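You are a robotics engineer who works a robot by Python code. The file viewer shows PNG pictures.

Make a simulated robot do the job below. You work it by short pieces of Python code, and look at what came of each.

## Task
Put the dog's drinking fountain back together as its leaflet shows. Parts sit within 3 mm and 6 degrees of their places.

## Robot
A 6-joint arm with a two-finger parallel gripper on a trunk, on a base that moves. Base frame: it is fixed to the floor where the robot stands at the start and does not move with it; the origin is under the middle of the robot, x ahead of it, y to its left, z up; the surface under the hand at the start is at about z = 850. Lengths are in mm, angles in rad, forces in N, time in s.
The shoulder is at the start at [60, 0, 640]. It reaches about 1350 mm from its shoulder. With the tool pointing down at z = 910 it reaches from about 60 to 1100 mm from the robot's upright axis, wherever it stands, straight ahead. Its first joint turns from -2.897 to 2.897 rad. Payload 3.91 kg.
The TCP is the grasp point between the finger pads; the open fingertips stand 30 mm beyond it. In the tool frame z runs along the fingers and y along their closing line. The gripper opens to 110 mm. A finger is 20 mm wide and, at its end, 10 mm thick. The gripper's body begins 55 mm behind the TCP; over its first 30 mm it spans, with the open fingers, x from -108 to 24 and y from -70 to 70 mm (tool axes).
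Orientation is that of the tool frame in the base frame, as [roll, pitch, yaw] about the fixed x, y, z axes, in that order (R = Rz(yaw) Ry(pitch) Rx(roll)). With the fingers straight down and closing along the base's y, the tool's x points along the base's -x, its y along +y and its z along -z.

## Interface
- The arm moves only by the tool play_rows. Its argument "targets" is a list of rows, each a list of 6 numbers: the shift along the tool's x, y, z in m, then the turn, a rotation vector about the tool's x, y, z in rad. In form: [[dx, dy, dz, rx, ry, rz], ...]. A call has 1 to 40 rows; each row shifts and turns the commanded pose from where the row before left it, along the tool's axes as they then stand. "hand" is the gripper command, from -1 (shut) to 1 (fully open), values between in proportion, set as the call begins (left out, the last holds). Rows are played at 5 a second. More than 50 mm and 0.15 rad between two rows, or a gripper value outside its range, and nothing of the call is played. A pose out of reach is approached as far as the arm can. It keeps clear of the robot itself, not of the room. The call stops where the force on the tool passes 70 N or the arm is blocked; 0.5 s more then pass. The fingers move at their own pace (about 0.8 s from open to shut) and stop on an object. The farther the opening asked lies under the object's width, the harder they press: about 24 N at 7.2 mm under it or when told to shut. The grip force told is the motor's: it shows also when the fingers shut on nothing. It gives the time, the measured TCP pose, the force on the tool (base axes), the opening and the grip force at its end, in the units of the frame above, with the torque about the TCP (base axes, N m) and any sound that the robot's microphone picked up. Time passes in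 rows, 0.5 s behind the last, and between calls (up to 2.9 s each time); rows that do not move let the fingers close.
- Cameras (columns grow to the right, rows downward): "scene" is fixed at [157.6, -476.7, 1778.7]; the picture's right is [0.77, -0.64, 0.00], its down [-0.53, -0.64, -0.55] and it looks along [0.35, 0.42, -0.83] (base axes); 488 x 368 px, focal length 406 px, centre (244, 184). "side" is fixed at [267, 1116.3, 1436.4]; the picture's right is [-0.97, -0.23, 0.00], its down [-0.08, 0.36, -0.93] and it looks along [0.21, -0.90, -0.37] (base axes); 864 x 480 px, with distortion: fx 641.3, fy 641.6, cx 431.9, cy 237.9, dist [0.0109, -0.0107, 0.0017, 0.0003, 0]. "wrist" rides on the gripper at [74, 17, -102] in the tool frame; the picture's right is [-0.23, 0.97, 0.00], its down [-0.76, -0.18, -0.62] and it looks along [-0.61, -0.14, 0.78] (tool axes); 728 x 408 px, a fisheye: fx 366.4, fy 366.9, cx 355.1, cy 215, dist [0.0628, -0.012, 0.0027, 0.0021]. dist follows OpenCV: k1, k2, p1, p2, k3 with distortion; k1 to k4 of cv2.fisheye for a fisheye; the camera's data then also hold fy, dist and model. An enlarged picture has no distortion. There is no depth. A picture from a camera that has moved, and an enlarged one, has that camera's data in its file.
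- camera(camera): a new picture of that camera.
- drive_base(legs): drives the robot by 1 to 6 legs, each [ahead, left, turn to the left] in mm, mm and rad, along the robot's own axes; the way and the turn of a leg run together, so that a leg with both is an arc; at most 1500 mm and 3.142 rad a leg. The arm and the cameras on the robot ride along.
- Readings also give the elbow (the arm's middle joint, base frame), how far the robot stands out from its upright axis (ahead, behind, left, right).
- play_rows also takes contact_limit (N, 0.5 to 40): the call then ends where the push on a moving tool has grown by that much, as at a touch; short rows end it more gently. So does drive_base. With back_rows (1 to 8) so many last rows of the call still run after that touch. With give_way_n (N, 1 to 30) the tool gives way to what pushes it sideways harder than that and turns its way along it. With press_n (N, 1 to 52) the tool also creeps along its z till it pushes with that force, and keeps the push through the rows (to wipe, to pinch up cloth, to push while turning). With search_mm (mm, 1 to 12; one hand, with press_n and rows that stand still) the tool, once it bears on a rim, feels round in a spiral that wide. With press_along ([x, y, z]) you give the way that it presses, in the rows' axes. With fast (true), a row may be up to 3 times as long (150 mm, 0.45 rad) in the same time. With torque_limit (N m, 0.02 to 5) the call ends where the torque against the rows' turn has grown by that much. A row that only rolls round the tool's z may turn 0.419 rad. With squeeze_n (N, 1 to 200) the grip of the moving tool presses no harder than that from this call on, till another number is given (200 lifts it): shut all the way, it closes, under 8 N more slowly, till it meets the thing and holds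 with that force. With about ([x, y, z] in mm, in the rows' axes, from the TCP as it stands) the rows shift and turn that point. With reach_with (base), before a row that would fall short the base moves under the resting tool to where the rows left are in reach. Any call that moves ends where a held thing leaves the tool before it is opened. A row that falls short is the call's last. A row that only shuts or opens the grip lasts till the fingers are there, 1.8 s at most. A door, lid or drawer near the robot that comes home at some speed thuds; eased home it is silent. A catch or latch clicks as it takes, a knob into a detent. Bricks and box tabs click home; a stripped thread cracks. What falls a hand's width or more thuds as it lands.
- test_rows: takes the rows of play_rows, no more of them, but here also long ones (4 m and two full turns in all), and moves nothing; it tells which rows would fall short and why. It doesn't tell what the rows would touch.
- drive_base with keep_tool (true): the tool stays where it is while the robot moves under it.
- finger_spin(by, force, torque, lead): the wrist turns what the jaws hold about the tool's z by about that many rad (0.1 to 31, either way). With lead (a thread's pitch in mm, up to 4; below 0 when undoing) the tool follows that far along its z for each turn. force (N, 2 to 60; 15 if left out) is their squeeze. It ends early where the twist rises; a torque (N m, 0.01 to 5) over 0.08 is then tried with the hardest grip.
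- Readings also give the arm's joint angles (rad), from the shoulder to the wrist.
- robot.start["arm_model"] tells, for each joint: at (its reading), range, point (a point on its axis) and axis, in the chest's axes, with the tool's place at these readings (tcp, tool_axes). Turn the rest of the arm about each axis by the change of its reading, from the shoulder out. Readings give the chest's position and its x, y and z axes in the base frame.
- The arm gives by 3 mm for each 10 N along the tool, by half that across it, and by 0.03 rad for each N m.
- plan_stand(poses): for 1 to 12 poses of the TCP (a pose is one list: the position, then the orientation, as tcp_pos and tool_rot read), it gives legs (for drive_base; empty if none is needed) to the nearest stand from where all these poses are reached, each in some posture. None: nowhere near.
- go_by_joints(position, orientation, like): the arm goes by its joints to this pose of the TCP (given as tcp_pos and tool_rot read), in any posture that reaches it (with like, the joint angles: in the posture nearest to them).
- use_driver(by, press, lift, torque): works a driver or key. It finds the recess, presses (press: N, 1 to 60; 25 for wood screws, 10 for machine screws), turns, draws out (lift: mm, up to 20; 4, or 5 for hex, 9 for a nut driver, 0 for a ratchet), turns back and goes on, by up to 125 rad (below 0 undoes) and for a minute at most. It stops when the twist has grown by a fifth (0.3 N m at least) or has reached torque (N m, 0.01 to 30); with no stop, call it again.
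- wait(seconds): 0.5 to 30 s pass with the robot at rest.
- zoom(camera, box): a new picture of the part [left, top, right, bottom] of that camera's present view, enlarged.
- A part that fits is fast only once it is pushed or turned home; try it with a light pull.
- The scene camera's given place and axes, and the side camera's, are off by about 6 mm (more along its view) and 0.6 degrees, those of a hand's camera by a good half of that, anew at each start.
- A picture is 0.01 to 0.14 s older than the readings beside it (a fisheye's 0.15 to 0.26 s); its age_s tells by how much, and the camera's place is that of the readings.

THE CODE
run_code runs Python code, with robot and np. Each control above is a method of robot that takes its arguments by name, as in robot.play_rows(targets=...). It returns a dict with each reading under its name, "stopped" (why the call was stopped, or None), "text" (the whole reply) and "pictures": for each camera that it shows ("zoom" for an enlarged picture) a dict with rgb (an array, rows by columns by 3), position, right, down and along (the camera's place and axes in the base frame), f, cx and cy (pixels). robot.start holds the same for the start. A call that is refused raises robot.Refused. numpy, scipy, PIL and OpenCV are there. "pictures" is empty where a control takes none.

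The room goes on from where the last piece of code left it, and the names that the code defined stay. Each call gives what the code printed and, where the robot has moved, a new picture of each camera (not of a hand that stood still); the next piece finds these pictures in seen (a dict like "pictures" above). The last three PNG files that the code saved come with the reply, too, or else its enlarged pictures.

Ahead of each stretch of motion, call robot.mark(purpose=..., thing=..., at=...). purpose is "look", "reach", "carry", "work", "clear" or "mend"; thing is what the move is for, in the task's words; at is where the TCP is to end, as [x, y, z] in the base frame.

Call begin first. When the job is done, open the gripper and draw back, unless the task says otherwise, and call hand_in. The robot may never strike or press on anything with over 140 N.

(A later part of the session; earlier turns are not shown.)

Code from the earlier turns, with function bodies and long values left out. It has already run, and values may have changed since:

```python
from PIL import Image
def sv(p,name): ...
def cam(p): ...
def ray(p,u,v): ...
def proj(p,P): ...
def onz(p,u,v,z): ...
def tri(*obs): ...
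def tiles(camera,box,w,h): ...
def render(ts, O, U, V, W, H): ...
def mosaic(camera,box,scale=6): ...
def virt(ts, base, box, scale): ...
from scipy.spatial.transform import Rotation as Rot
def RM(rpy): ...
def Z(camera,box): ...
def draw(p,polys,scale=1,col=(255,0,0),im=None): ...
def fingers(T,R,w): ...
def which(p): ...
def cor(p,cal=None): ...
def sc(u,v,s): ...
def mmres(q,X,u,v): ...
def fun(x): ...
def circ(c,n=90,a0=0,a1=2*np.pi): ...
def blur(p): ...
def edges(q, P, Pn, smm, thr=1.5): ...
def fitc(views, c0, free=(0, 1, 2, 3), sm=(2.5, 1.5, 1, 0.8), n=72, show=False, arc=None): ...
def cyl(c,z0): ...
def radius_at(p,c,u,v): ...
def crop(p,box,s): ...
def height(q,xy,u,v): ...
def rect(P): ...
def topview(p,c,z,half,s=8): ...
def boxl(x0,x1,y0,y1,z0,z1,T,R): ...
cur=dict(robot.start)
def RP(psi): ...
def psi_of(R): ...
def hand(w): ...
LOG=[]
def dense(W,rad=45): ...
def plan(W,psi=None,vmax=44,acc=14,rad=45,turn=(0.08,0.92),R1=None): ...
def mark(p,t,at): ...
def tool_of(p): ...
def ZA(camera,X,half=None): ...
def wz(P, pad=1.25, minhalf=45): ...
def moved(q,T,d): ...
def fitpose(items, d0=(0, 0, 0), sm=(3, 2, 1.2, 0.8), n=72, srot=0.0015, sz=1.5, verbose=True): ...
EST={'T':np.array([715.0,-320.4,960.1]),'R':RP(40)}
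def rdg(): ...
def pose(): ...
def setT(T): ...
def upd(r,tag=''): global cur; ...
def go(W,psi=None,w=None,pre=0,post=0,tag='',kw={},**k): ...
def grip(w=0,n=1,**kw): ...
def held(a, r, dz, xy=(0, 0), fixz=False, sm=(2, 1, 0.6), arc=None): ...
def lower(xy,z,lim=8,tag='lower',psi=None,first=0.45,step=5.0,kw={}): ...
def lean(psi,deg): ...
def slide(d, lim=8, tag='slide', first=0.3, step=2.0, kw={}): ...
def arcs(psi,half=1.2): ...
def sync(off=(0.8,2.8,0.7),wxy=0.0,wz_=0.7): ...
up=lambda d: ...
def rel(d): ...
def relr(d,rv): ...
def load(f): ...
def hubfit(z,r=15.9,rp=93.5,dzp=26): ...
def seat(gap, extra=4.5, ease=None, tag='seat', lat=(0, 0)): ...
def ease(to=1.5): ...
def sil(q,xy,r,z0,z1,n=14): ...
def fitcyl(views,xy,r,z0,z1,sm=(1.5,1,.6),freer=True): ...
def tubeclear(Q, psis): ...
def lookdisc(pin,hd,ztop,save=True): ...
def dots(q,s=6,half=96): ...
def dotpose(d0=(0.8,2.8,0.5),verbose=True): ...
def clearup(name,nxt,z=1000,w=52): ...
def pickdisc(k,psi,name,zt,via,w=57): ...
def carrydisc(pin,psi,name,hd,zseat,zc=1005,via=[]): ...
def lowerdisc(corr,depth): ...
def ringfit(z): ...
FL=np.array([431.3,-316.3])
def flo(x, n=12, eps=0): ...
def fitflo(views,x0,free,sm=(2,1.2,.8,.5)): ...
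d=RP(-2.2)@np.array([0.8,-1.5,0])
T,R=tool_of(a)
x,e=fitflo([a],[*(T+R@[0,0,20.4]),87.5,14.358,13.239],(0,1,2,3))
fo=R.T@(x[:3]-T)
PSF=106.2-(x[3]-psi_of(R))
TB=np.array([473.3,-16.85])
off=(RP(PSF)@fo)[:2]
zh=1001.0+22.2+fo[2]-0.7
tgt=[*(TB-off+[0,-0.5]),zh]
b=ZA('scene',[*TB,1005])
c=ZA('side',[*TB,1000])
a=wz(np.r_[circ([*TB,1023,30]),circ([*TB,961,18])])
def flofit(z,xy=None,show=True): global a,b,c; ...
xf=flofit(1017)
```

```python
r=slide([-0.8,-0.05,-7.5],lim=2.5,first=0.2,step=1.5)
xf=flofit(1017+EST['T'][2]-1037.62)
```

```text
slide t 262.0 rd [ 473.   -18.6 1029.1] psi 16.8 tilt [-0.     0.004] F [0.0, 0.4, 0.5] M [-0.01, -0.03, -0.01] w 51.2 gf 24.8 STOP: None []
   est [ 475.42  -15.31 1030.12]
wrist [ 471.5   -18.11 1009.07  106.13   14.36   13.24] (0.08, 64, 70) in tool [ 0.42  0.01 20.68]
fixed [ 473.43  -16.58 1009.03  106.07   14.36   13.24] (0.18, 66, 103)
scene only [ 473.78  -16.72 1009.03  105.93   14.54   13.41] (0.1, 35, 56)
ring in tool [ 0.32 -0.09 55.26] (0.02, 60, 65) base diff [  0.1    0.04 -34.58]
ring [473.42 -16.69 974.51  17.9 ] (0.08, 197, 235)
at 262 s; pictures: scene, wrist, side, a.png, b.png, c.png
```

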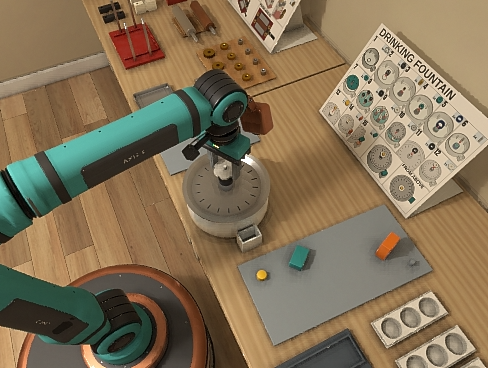

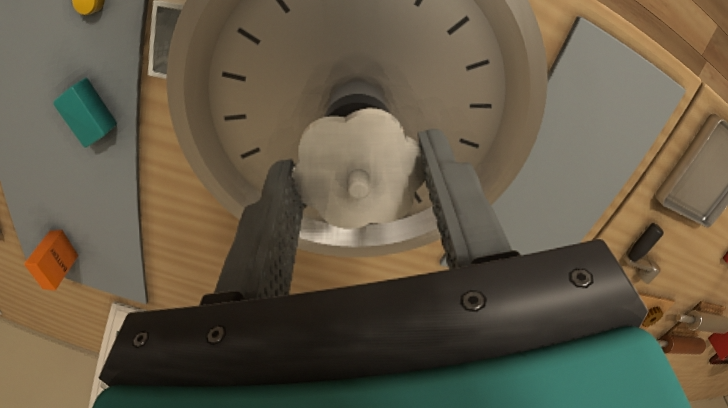

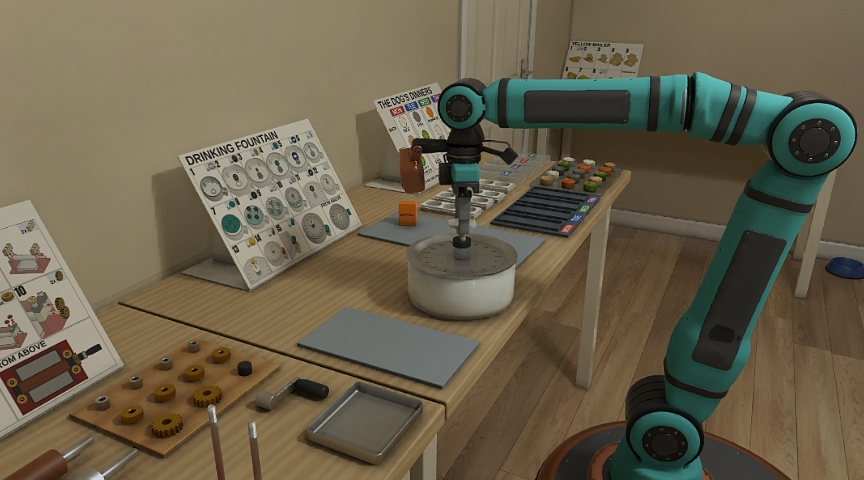

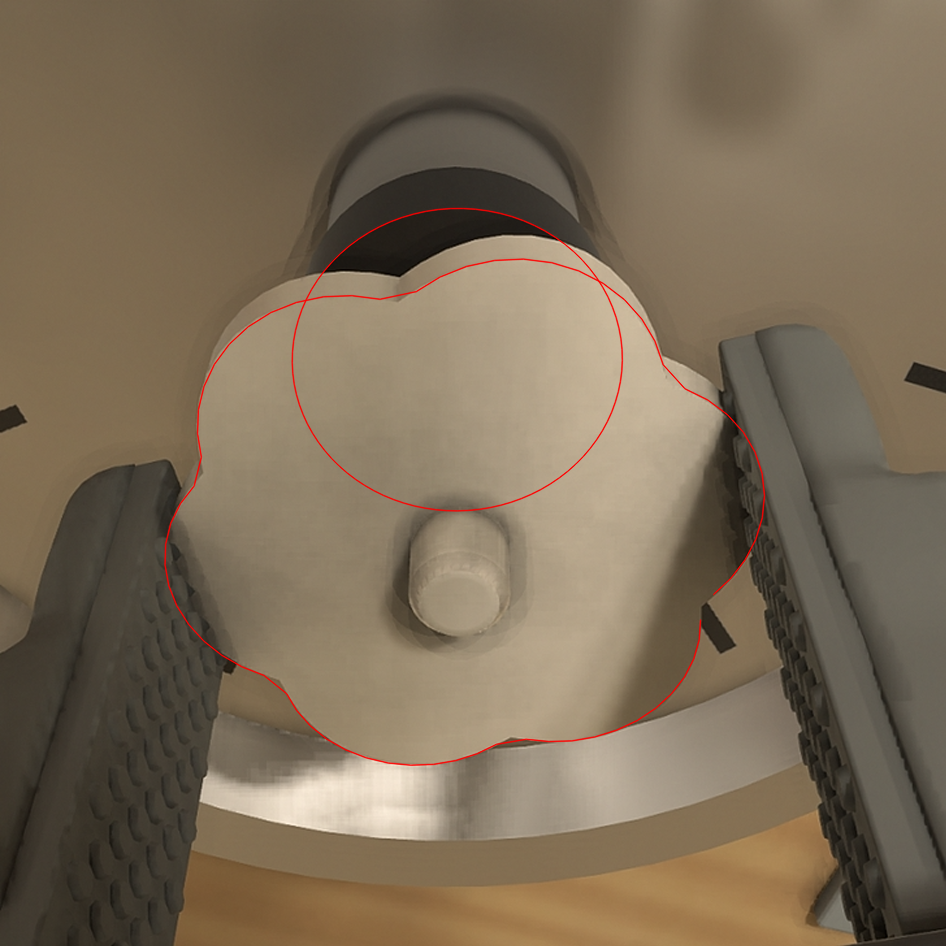

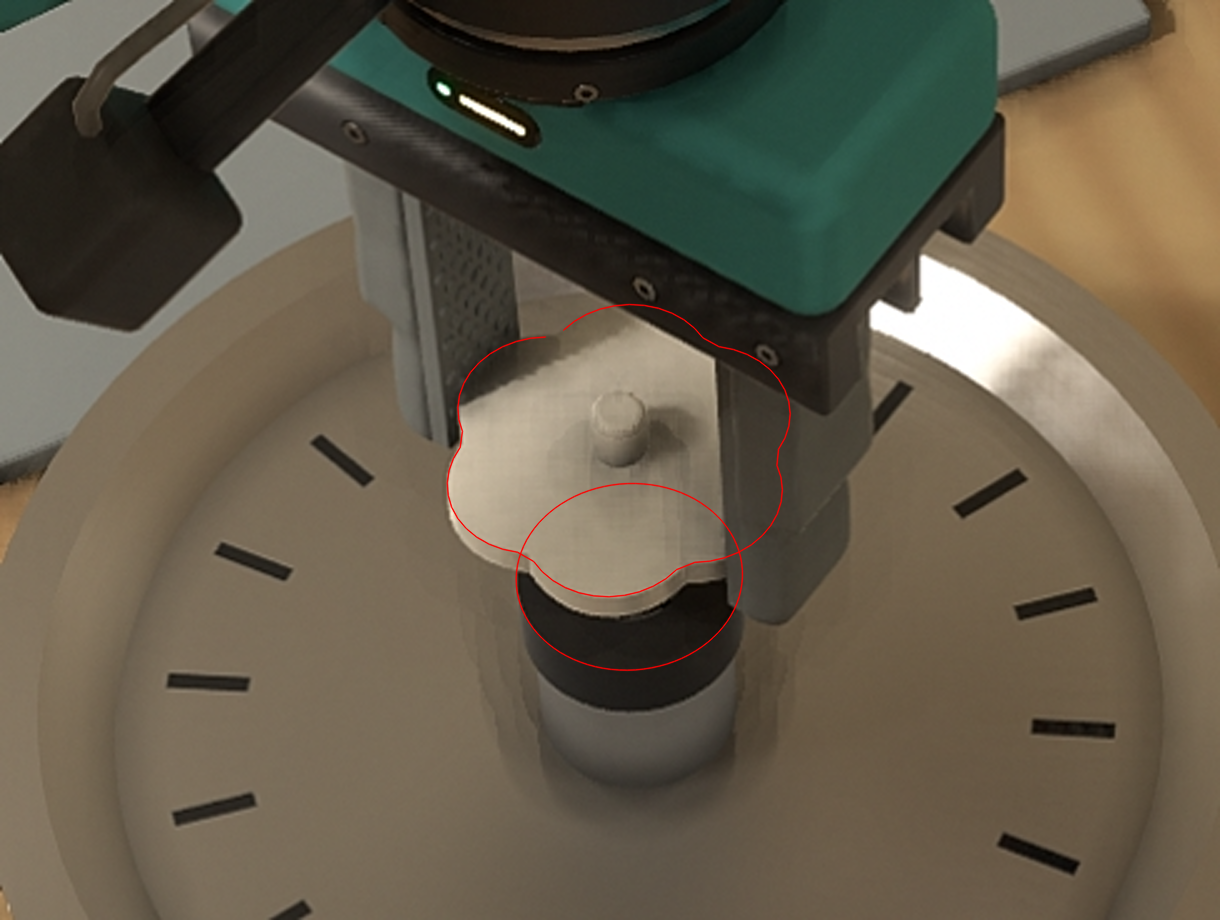

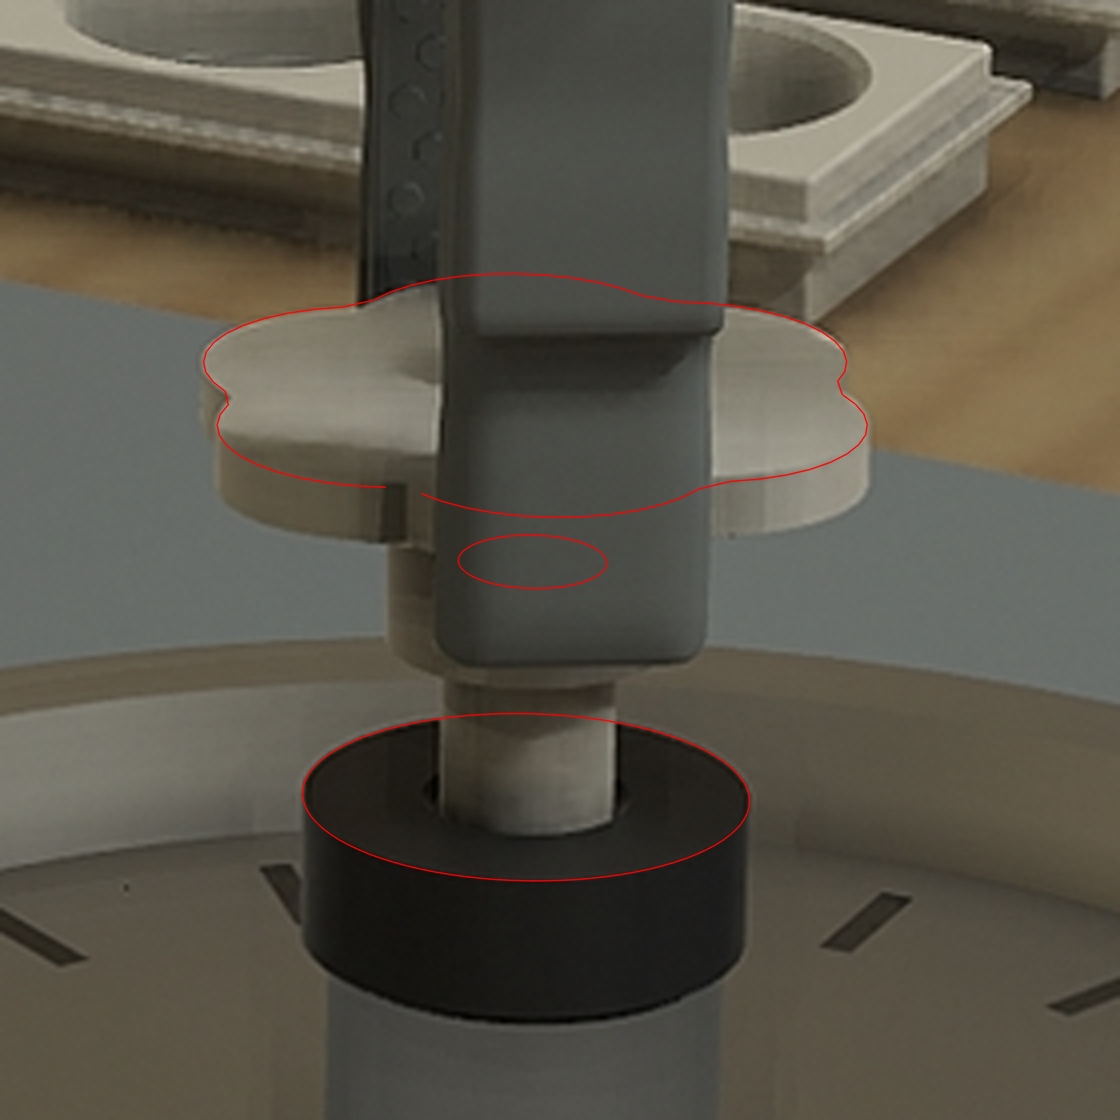

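```python
r=seat(6.0,5.0,lat=(0,-0.1))
xf=flofit(1001)
```

```text
seat t 263.7 rd [ 473.1  -19.6 1022.9] psi 16.8 tilt [ 0.    -0.005] F [-1.6, -1.8, 8.6] M [-0.22, 0.04, -0.02] w 51.2 gf 23.5 STOP: None ['mean force: [-0.69, -1.65, 7.07]', 'heard: pop, snap']
wrist [ 471.78  -20.3  1002.16  106.24   14.36   13.24] (0.06, 59, 68) in tool [ 0.28 -0.11 20.99]
fixed [ 472.22  -19.63 1001.43  105.66   14.36   13.24] (0.29, 49, 95)
scene only [ 472.13  -19.54 1001.43  105.85   14.15   13.42] (0.19, 31, 60)
ring in tool [-1.67  3.09 47.97] (0.13, 30, 36) base diff [  0.91   3.47 -26.99]
ring [473.94 -16.7  974.44  17.9 ] (0.1, 197, 242)
at 264 s; pictures: scene, wrist, side, a.png, b.png, c.png
```

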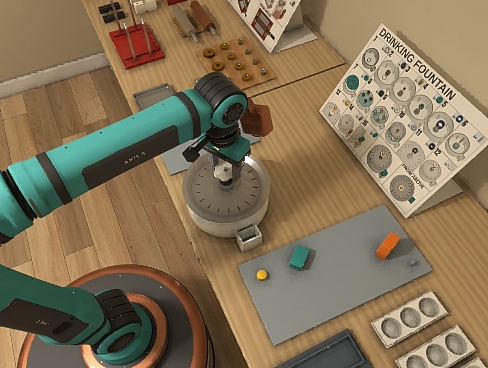

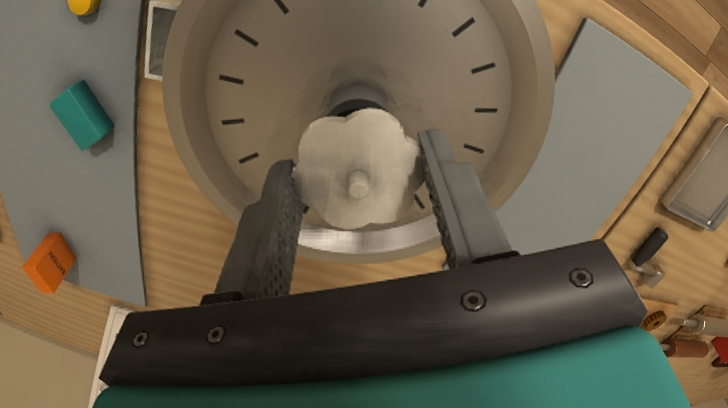

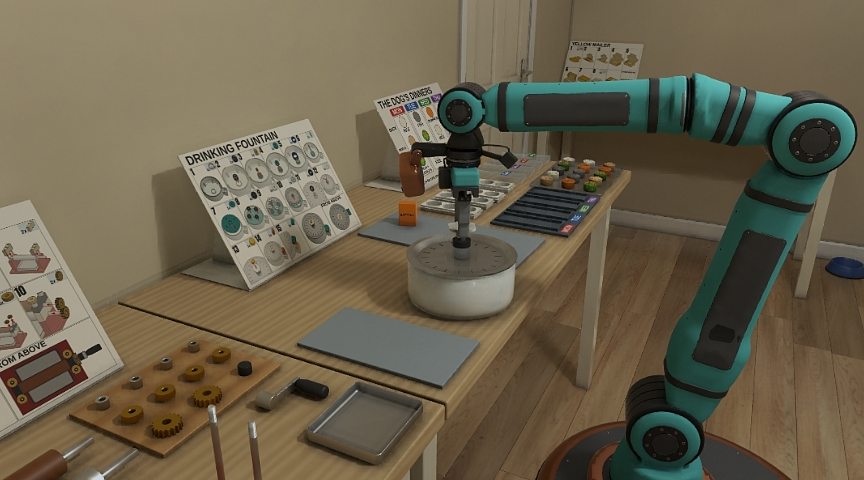

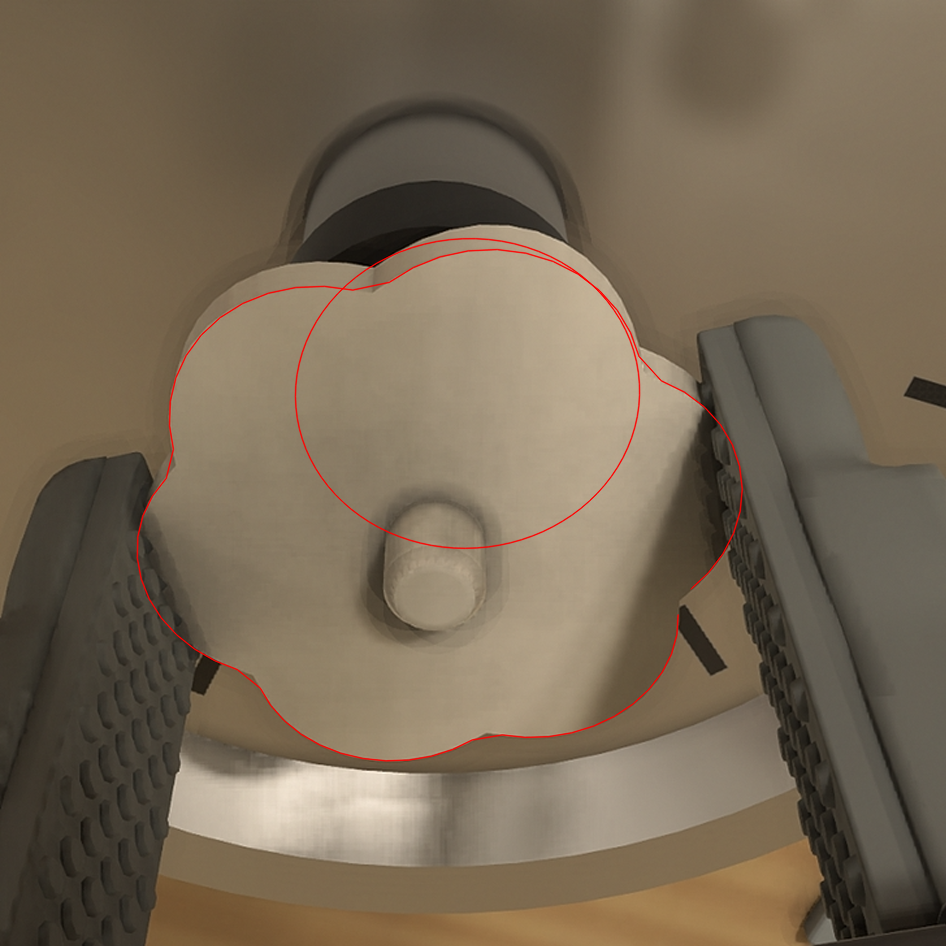

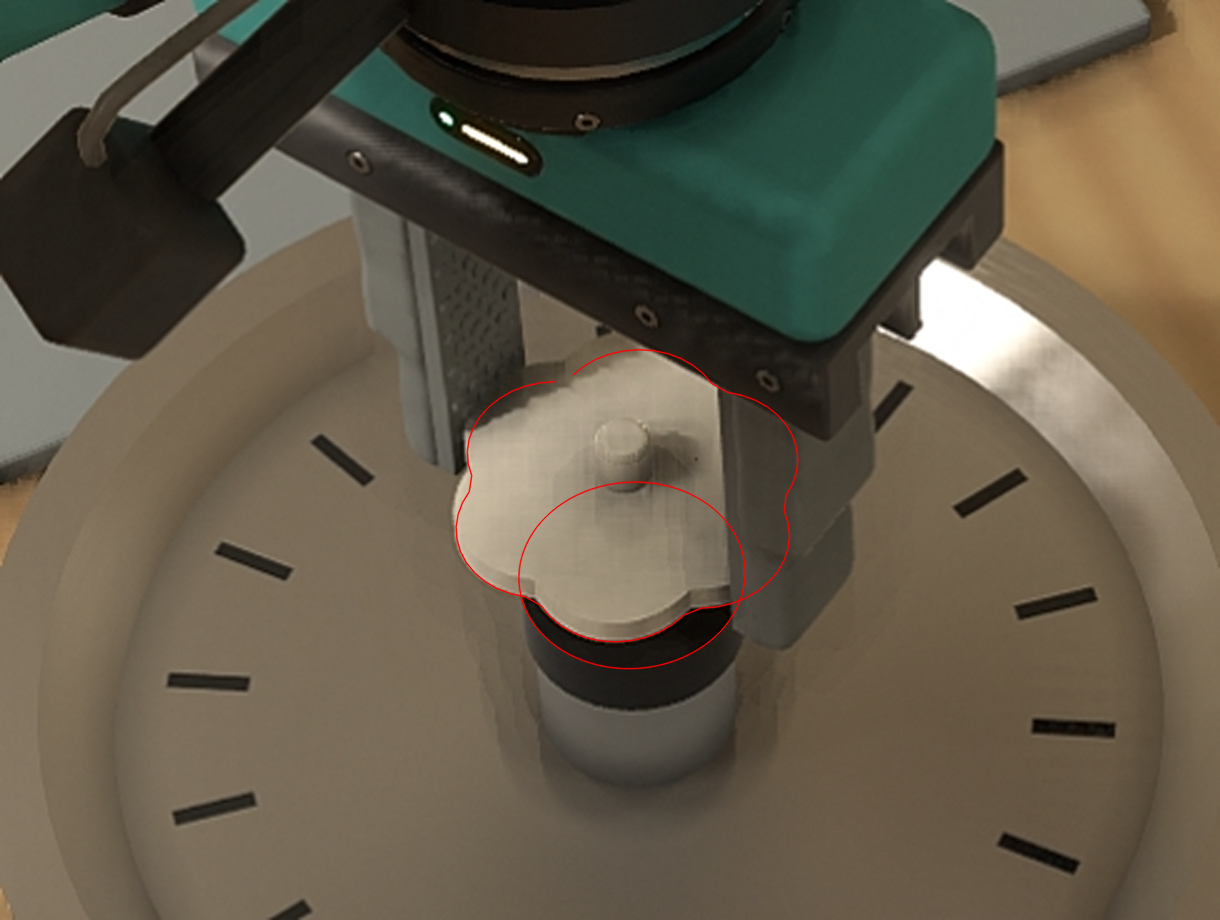

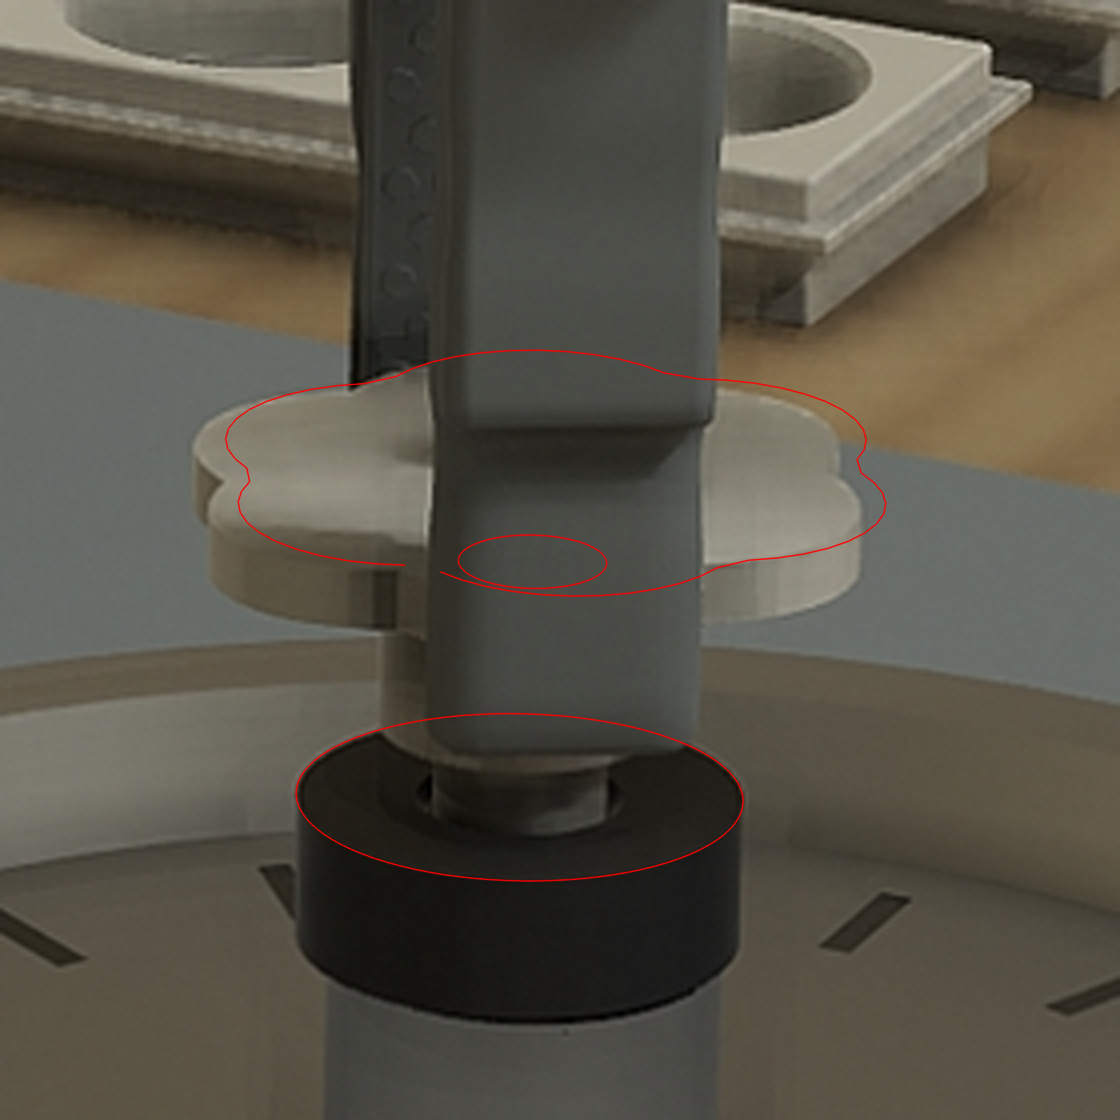

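```python
for i,(tag,r) in enumerate(LOG):
    h=[l for l in r['text'].split('\n') if 'heard' in l]
    if h or (40<r['time']<112):
        print(i,tag,r['time'],np.round(r['tcp_pos'],1),'F',r['ft_force'],r.get('mean force'),'M',r['moment'],'w',r['gripper_width'],'gf',r['gripper_force'],h,(r['stopped'] or '')[:40])
print(cur['text'])
```

```text
12 slide 32.2 [472.9 -19.2 916.5] F [2.3, 0.6, -0.1] None M [0.04, -0.08, -0.01] w 16.3 gf 23.8 ['heard: snap'] stopped in row 11: the force on the tool
16  41.8 [472.2 -19.8 933.9] F [0.2, -0.1, 0.3] None M [0.02, -0.02, -0.01] w 38.9 gf 23.9 [] 
17 slide 44.4 [473.1 -19.3 914.3] F [-0.8, 2.0, -7.2] None M [0.0, -0.02, 0.0] w 38.9 gf 24.1 ['heard: snap'] stopped in row 10: the force on the tool
18  47.3 [474.5 -23.4 981. ] F [0.3, 0.5, -0.9] None M [0.03, 0.01, -0.03] w 56.0 gf 0.1 [] 
19  51.0 [ 527.6 -355.   906.6] F [-0.1, 0.1, -0.2] None M [0.02, -0.01, -0.01] w 73.7 gf 0.0 [] 
20 grip 52.5 [ 527.7 -352.3  906.8] F [0.2, -0.6, 0.5] [0.08, -0.05, 1.07] M [0.03, 0.04, 0.01] w 57.1 gf 24.4 [] 
21  56.3 [474.1 -19.7 955.7] F [-0.1, -0.6, -0.2] None M [0.02, 0.01, 0.04] w 57.1 gf 23.7 [] 
22 slide 59.6 [473.3 -19.8 910.8] F [0.2, -0.2, 0.6] None M [-0.02, 0.02, -0.05] w 57.1 gf 24.1 [] stopped in row 12: the force on the tool
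23  61.8 [475.8 -26.  979.6] F [-0.7, 0.9, 0.3] None M [0.03, -0.01, 0.03] w 71.9 gf 0.2 [] 
24  66.0 [ 698.9 -435.6  950.9] F [0.2, -0.3, -0.4] None M [0.01, -0.03, 0.02] w 32.2 gf 0.2 [] 
25 grip 67.0 [ 699.2 -435.3  951.4] F [-1.1, 0.8, 0.9] [0.03, -0.14, 0.22] M [0.02, -0.01, 0.01] w 13.1 gf 24.0 [] 
26  71.6 [ 472.1  -19.2 1013.7] F [0.3, 0.4, 0.3] None M [0.02, 0.03, 0.03] w 13.1 gf 24.3 [] 
27 slide 74.3 [472.6 -21.4 994.1] F [0.0, 1.1, 0.8] None M [0.14, 0.0, 0.03] w 13.1 gf 24.5 ['heard: snap, pop'] stopped in row 10: the force on the tool
28 press 75.5 [472.3 -21.1 994. ] F [-0.9, 2.2, 9.2] [0.3, 2.08, 10.41] M [0.1, 0.05, -0.02] w 13.1 gf 24.3 [] 
29 pull 76.8 [472.2 -21.2 994.2] F [-0.5, 2.3, -0.3] [-0.88, 1.63, -1.08] M [0.15, 0.02, -0.02] w 13.1 gf 24.1 [] 
30 lift 77.9 [470.8 -19.6 998.1] F [-0.6, -0.1, -0.2] [0.44, -0.17, -0.49] M [-0.04, -0.02, -0.04] w 13.1 gf 24.3 [] 
31 push 79.6 [472.4 -20.2 993.3] F [-1.3, 1.2, 10.5] [-0.69, 1.84, 10.27] M [0.05, 0.08, 0.05] w 13.1 gf 23.8 [] 
32 push 81.1 [471.4 -18.8 994. ] F [-1.5, -0.6, 18.4] [-0.97, -0.26, 18.45] M [-0.02, 0.13, 0.05] w 13.1 gf 23.8 [] 
33 pull 82.8 [472.2 -19.9 995.9] F [-0.5, -0.6, -0.9] [-0.21, 0.26, -0.16] M [-0.03, 0.01, 0.0] w 13.1 gf 24.0 [] 
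34 lift 84.3 [ 472.   -19.9 1009.9] F [0.5, -0.6, 0.4] [0.12, -0.15, -0.27] M [0.02, 0.0, 0.0] w 13.1 gf 24.0 [] 
35 push 86.8 [470.5 -20.8 993.8] F [-2.0, -0.7, 13.1] [-1.82, 0.03, 13.16] M [0.01, 0.1, 0.05] w 13.1 gf 24.1 [] 
36 push 88.3 [470.1 -20.5 993.4] F [0.6, -1.7, 24.8] [-0.36, -1.58, 24.91] M [-0.02, 0.01, 0.0] w 13.1 gf 24.2 [] 
37 pull 90.0 [471.2 -18.8 993.2] F [0.5, -0.1, 1.6] [0.26, -0.52, 0.65] M [-0.02, -0.01, 0.01] w 13.1 gf 24.2 [] 
38 pull 91.1 [472.5 -20.6 995.6] F [0.4, 0.1, -1.4] [0.18, 0.13, -0.27] M [0.04, -0.04, -0.02] w 13.1 gf 24.5 [] 
39 lift 92.6 [ 470.9  -20.  1034.1] F [0.5, -0.4, -0.5] None M [-0.01, 0.01, 0.0] w 13.1 gf 23.8 [] 
40 push 95.9 [473.2 -18.9 993.6] F [-1.5, 1.9, 10.2] [-1.3, 0.92, 10.33] M [0.09, 0.06, 0.02] w 13.1 gf 23.7 [] 
41 push 97.0 [472.7 -18.7 993.6] F [0.0, 0.5, 20.6] [0.28, 0.12, 20.59] M [-0.02, -0.02, 0.01] w 13.1 gf 24.4 [] 
42 ease 97.9 [473.2 -18.8 993.7] F [0.8, 0.4, 2.5] None M [0.03, -0.05, -0.02] w 13.1 gf 24.1 [] 
43  100.0 [501.5 -11.3 993.3] F [0.2, -0.2, -0.5] None M [0.01, -0.03, 0.04] w 28.1 gf 0.0 [] 
44  101.5 [498.7 -11.3 935.4] F [-0.7, 0.2, -0.2] None M [0.01, 0.02, -0.01] w 2.0 gf 0.1 [] 
45 slide 103.6 [500.7 -12.6 929.3] F [1.7, -0.2, 2.1] None M [0.01, -0.03, -0.01] w 2.0 gf 0.1 ['heard: snap'] stopped in row 7: the force on the tool 
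46  105.2 [ 513.    -6.8 1000.1] F [0.4, 0.2, 0.7] None M [0.01, 0.03, -0.02] w 2.0 gf 0.0 [] 
47  108.0 [794.3 119.8 895.4] F [-0.2, -0.5, -0.5] None M [0.01, 0.01, -0.01] w 50.2 gf 0.1 [] 
48 grip 108.8 [793.9 120.  895.2] F [0.0, -1.4, 1.2] [-0.1, 0.04, 0.65] M [-0.05, -0.19, -0.02] w 31.1 gf 23.9 [] 
113 seat 247.7 [472.9 -19.8 993. ] F [0.5, 0.3, 15.6] [0.77, -0.1, 15.52] M [-0.05, 0.02, 0.02] w 33.6 gf 23.8 ['heard: snap'] 
122 seat 263.7 [ 473.1  -19.6 1022.9] F [-1.6, -1.8, 8.6] [-0.69, -1.65, 7.07] M [-0.22, 0.04, -0.02] w 51.2 gf 23.5 ['heard: pop, snap'] 
time: 263.7
tcp_pos: [473.1, -19.6, 1022.9]
tool_rot: [-3.137, -0.001, -2.849]
ft_force: [-1.6, -1.8, 8.6]
mean force: [-0.69, -1.65, 7.07]
moment: [-0.22, 0.04, -0.02]
gripper_width: 51.2
gripper_force: 23.5
joint angles: [0.044, -0.309, 0.0, 1.948, -0.005, 1.503, -0.335]
elbow: [-76.1, 4.0, 1217.5]
joints allow a turn about the tool's z of: [3.316, -2.618]
robot x, y, heading: [-2.6, 1.2, -0.002]
stands out: [600.0, 305.0, 305.0, 305.0]
chest position: [60.3, -0.5, 639.2]
chest axes: [[1.0, -0.0001, -0.0011], [0.0001, 1.0, 0.0001], [0.0011, -0.0001, 1.0]]
heard: pop, snap
at 264 s; pictures: none, as the robot has not moved
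```

```python
for i,(tag,r) in enumerate(LOG[:19]):
    h=[l for l in r['text'].split('\n') if 'heard' in l]
    print(i,tag,r['time'],np.round(r['tcp_pos'],1),'F',r['ft_force'],r.get('mean force'),'M',r['moment'],'w',r['gripper_width'],'gf',r['gripper_force'],h,(r['stopped'] or '')[:40])
b=ZA('scene',[*TB,1005]); c=ZA('side',[*TB,1000])
xf,e=fitflo([b,c],[474.2,-16.6,1002.3,106.2,14.5,13.45],(0,1,2,3),sm=(1.2,.8,.5)); print('fixed',xf.round(2),e)
print(height(cor(c),[xf[0]-2.3,xf[1]+11.3],300+535/4,120+772/4))
Image.fromarray(draw(cor(b),[flo(xf)],2.5)).save('b.png')
q=crop(cor(c),(300,120,580,400),4); Image.fromarray(draw(q,[flo(xf),circ([*xf[:2],xf[2]-21,11.5])])).save('c.png')
print(robot.start['text'] if 'text' in robot.start else '')
```

```text
0  4.4 [ 713.9 -324.7  959.5] F [-0.1, -0.4, -0.3] None M [0.02, 0.0, 0.01] w 56.5 gf 0.1 [] 
1  5.9 [ 712.2 -323.1  899.5] F [0.3, -0.9, 0.2] None M [0.02, 0.0, 0.01] w 56.5 gf 0.1 [] 
2 grip 6.9 [ 713.5 -323.9  899.1] F [-0.3, 0.6, 1.6] [-0.12, -0.09, 0.45] M [0.04, -0.03, 0.0] w 38.9 gf 24.3 [] 
3  10.9 [472.  -18.3 944.3] F [-0.7, 0.0, -1.2] None M [0.01, -0.02, -0.02] w 38.9 gf 24.2 [] 
4 lower 13.6 [472.8 -21.7 905.9] F [-0.4, -0.9, 1.6] None M [0.1, -0.28, 0.0] w 38.9 gf 24.2 [] stopped in row 10: the force on the tool
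5  14.5 [471.2 -20.7 907.7] F [-0.4, 0.1, -0.1] None M [0.04, 0.02, 0.01] w 38.9 gf 24.2 [] 
6 slide 16.9 [470.6 -21.5 899.9] F [-0.8, 2.2, -0.3] None M [0.07, 0.06, -0.05] w 38.9 gf 23.7 [] stopped in row 8: the force on the tool 
7  18.9 [472.1 -23.7 973.7] F [-0.1, -0.7, -0.3] None M [0.01, -0.03, 0.02] w 49.9 gf 0.1 [] 
8  22.4 [ 638.7 -434.   933.3] F [-0.4, 0.4, 1.1] None M [-0.01, 0.0, 0.0] w 31.9 gf 0.1 [] 
9  24.1 [ 639.8 -435.4  907.4] F [-0.2, -0.9, 0.3] None M [0.0, 0.01, -0.02] w 31.9 gf 0.1 [] 
10 grip 24.7 [ 638.9 -433.6  908.3] F [0.0, -0.8, -0.8] [0.13, 0.21, -0.08] M [0.01, 0.01, -0.02] w 16.3 gf 24.0 [] 
11  29.1 [473.2 -18.9 944.5] F [0.8, 0.2, 0.1] None M [-0.01, -0.06, -0.02] w 16.3 gf 23.2 [] 
12 slide 32.2 [472.9 -19.2 916.5] F [2.3, 0.6, -0.1] None M [0.04, -0.08, -0.01] w 16.3 gf 23.8 ['heard: snap'] stopped in row 11: the force on the tool
13  34.3 [475.4 -24.7 978.4] F [0.2, 1.1, 0.7] None M [0.01, 0.01, 0.01] w 30.2 gf 0.0 [] 
14  37.4 [ 585.4 -266.   892. ] F [-0.3, 1.0, 0.0] None M [0.01, 0.03, -0.03] w 56.3 gf 0.1 [] 
15 grip 38.2 [ 586.4 -265.5  892.4] F [-0.1, 0.3, -0.6] [0.07, -0.01, 0.25] M [0.0, 0.0, 0.01] w 38.9 gf 24.0 [] 
16  41.8 [472.2 -19.8 933.9] F [0.2, -0.1, 0.3] None M [0.02, -0.02, -0.01] w 38.9 gf 23.9 [] 
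17 slide 44.4 [473.1 -19.3 914.3] F [-0.8, 2.0, -7.2] None M [0.0, -0.02, 0.0] w 38.9 gf 24.1 ['heard: snap'] stopped in row 10: the force on the tool
18  47.3 [474.5 -23.4 981. ] F [0.3, 0.5, -0.9] None M [0.03, 0.01, -0.03] w 56.0 gf 0.1 [] 
fixed [ 474.14  -16.83 1001.94  105.83   14.5    13.45] (0.2, 69, 112)
(np.float64(980.9597424873884), array([-4.017, -0.081]))
time: 0.0
tcp_pos: [638.8, 147.4, 1121.0]
tool_rot: [-3.141, 0.0, -3.141]
ft_force: [-0.1, -0.4, -0.5]
moment: [0.01, 0.01, -0.02]
gripper_width: 110.0
gripper_force: 0.0
joint angles: [-0.248, 0.01, 0.0, 1.47, -0.002, 1.66, 0.248]
elbow: [112.2, 12.5, 1231.4]
robot x, y, heading: [-2.6, 1.2, -0.002]
stands out: [759.0, 305.0, 305.0, 305.0]
chest position: [60.6, 0.1, 639.5]
chest axes: [[1.0, 0.0, -0.003], [0.0, 1.0, -0.0005], [0.003, 0.0005, 1.0]]
at 264 s; pictures: b.png, c.png
```

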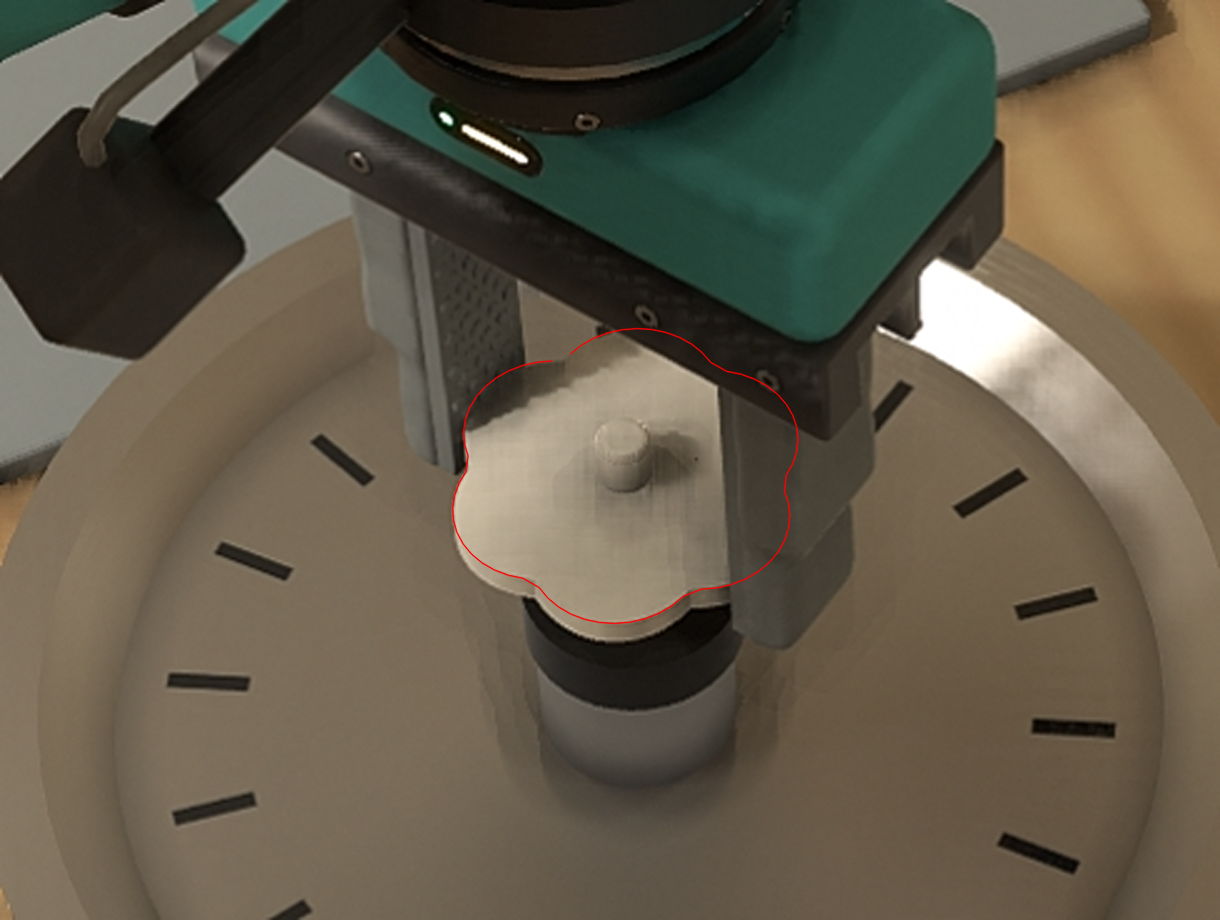

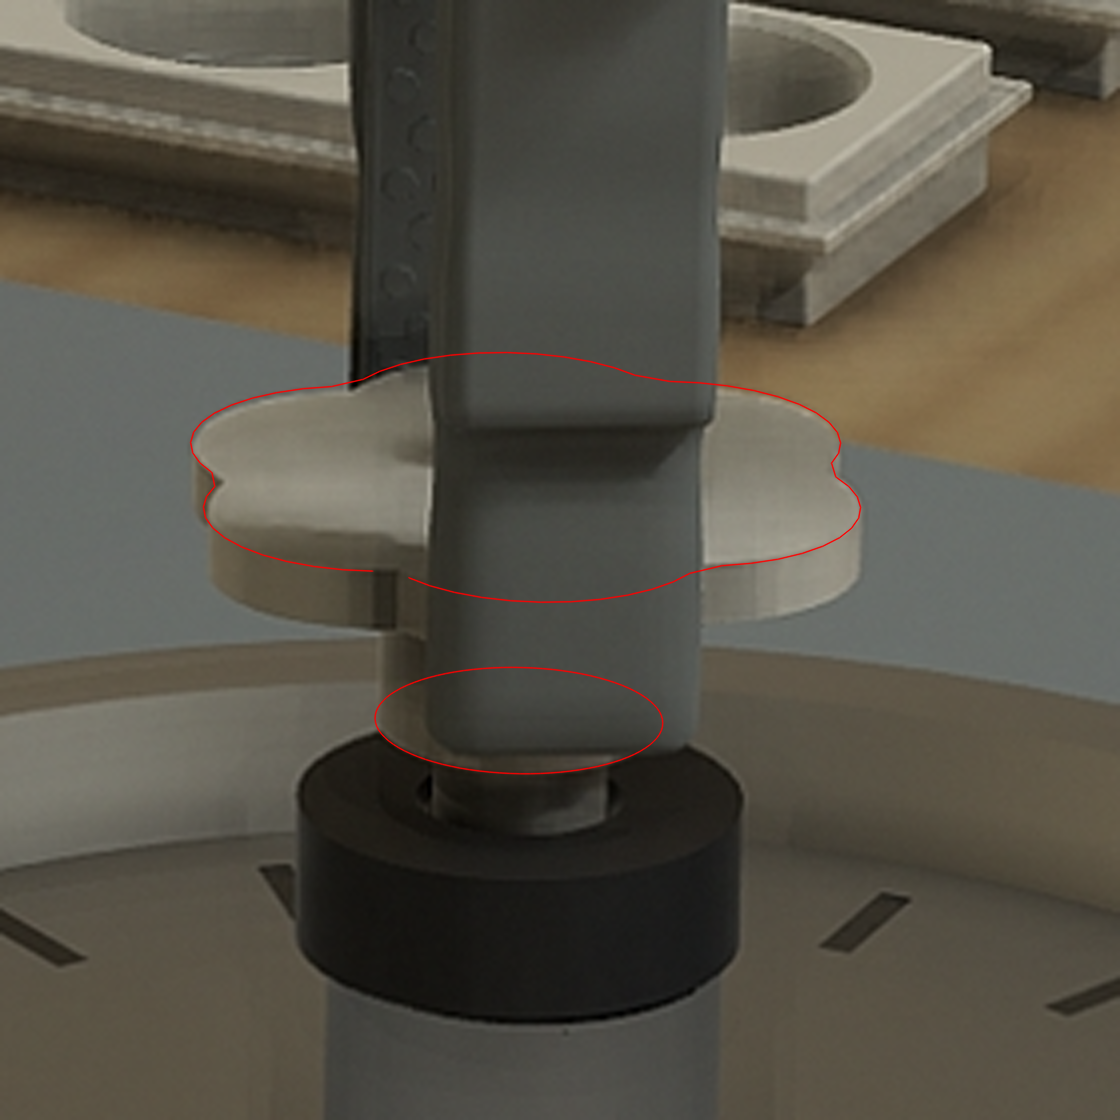

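```python
mark('mend','white flower',[474.4,-15.6,1021])
def row(d,rv):
    R=pose()[1]; return [float(x) for x in R.T@np.array(d,float)/1000]+[float(x) for x in R.T@np.array(rv,float)]
def play(rows_base,tag,**kw):
    rows=[]
    for d,rv in rows_base:
        rows.append(row(d,rv)); EST['T']=EST['T']+np.array(d,float); EST['R']=Rot.from_rotvec(rv).as_matrix()@EST['R']
    return upd(robot.play_rows(targets=rows,**kw),tag)
O=[0,0,0]
r=play([([-0.45,-0.12,-1.6],[-0.0035,-0.0025,0])]*2+[(O,O)]*3,'null+push')
def axisfit():
    b=ZA('scene',[*TB,1005]); c=ZA('side',[*TB,1000])
    xf,e=fitflo([b,c],[473.6,-16.8,ZF,106.2,14.5,13.45],(0,1,2,3),sm=(1.2,.8,.5)); print('flower',xf.round(2),e)
    rg,e=fitc([b,c],[*TB,ZF-27.5,17.9],free=(0,1,2),sm=(1.2,1,.6,.4),n=140); print('ring',rg.round(2),e)
    q=crop(cor(c),(300,150,580,430),4); Image.fromarray(draw(q,[flo(xf),circ(rg)])).save('c.png')
ZF=1002; axisfit()
```

```text
null+push t 264.8 rd [ 471.8  -19.5 1022. ] psi 16.6 tilt [ 0.009 -0.01 ] F [0.5, 0.1, 14.8] M [0.0, 0.0, 0.0] w 51.2 gf 24.2 STOP: None ['mean force: [0.7, -0.43, 14.21]']
flower [ 473.24  -16.6  1001.78  105.69   14.5    13.45] (0.12, 79, 109)
ring [473.25 -16.67 974.34  17.9 ] (0.07, 194, 234)
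at 265 s; pictures: scene, wrist, side, c.png
```

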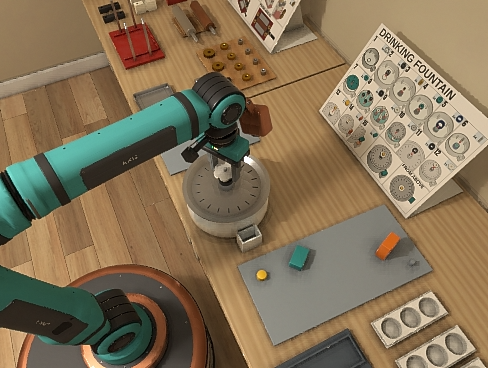

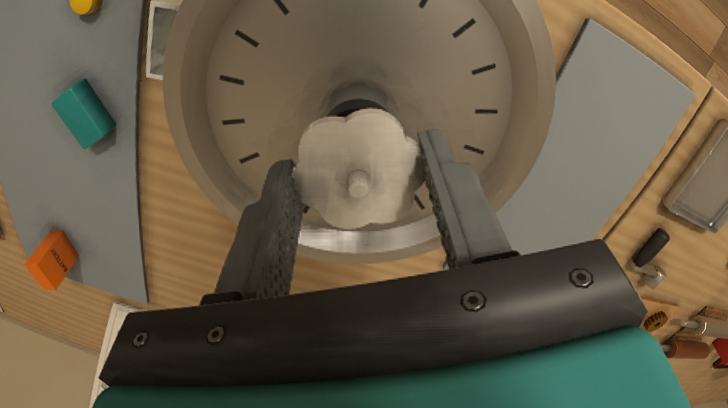

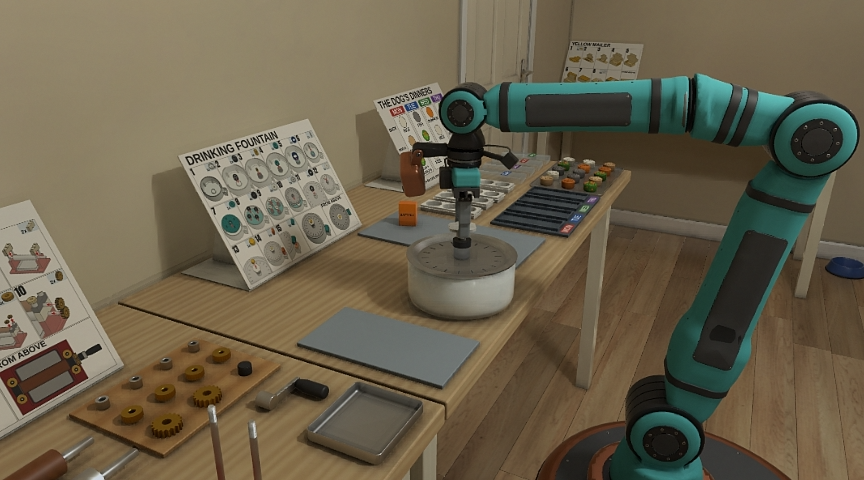

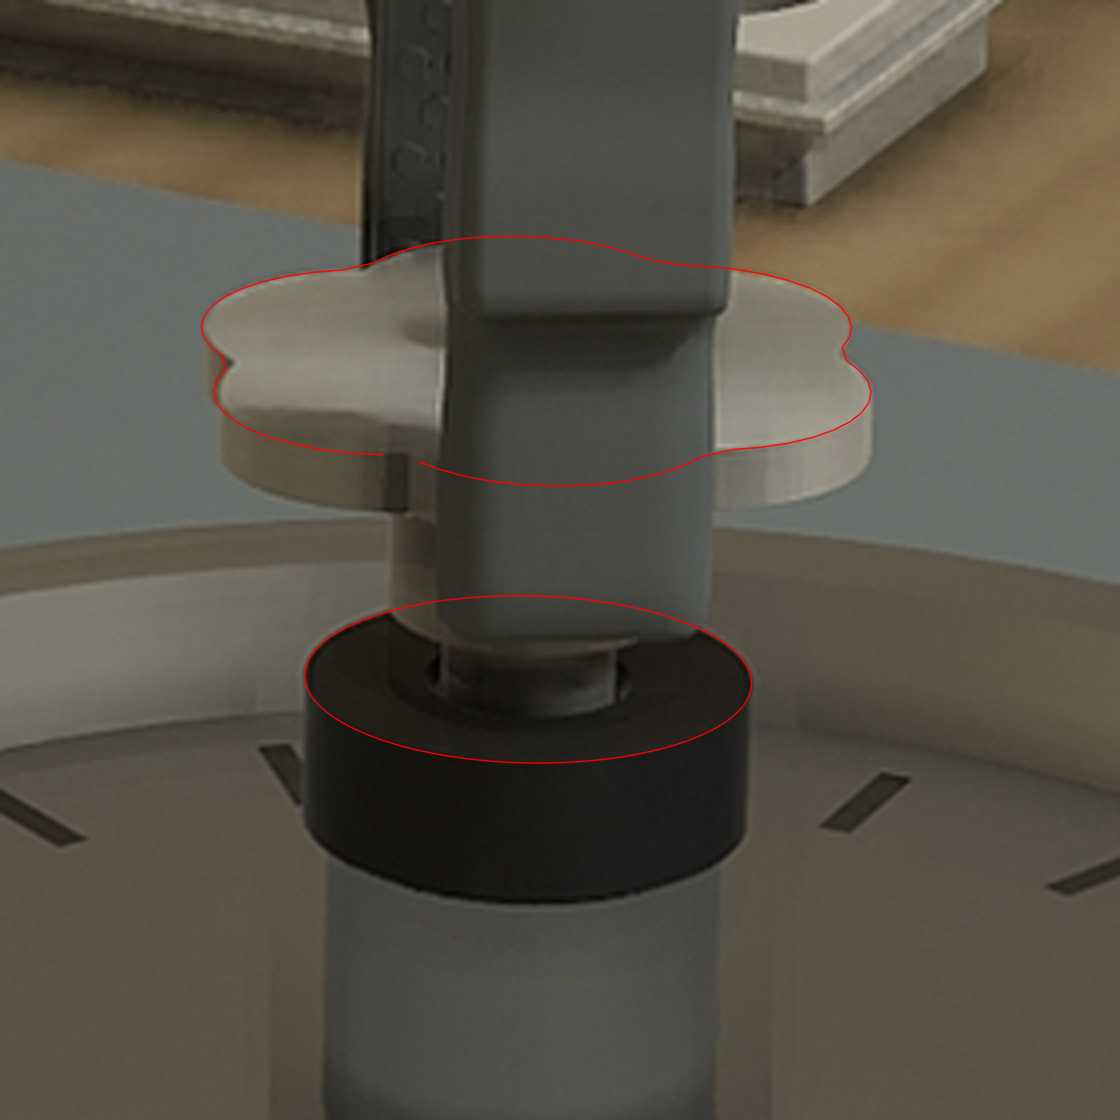

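```python
r=play([([-0.05,0,2.2],O)]*3+[(O,O)]*3,'pull')
axisfit()
```

```text
pull t 266.1 rd [ 472.2  -19.1 1022.1] psi 16.8 tilt [ 0.004 -0.011] F [-0.2, 0.2, -0.3] M [-0.02, -0.02, -0.01] w 51.2 gf 23.6 STOP: None ['mean force: [0.22, -0.5, 0.3]']
flower [ 473.44  -16.23 1001.89  105.06   14.5    13.45] (0.17, 65, 106)
ring [473.52 -16.29 974.42  17.9 ] (0.07, 202, 242)
at 266 s; pictures: scene, wrist, side, c.png
```

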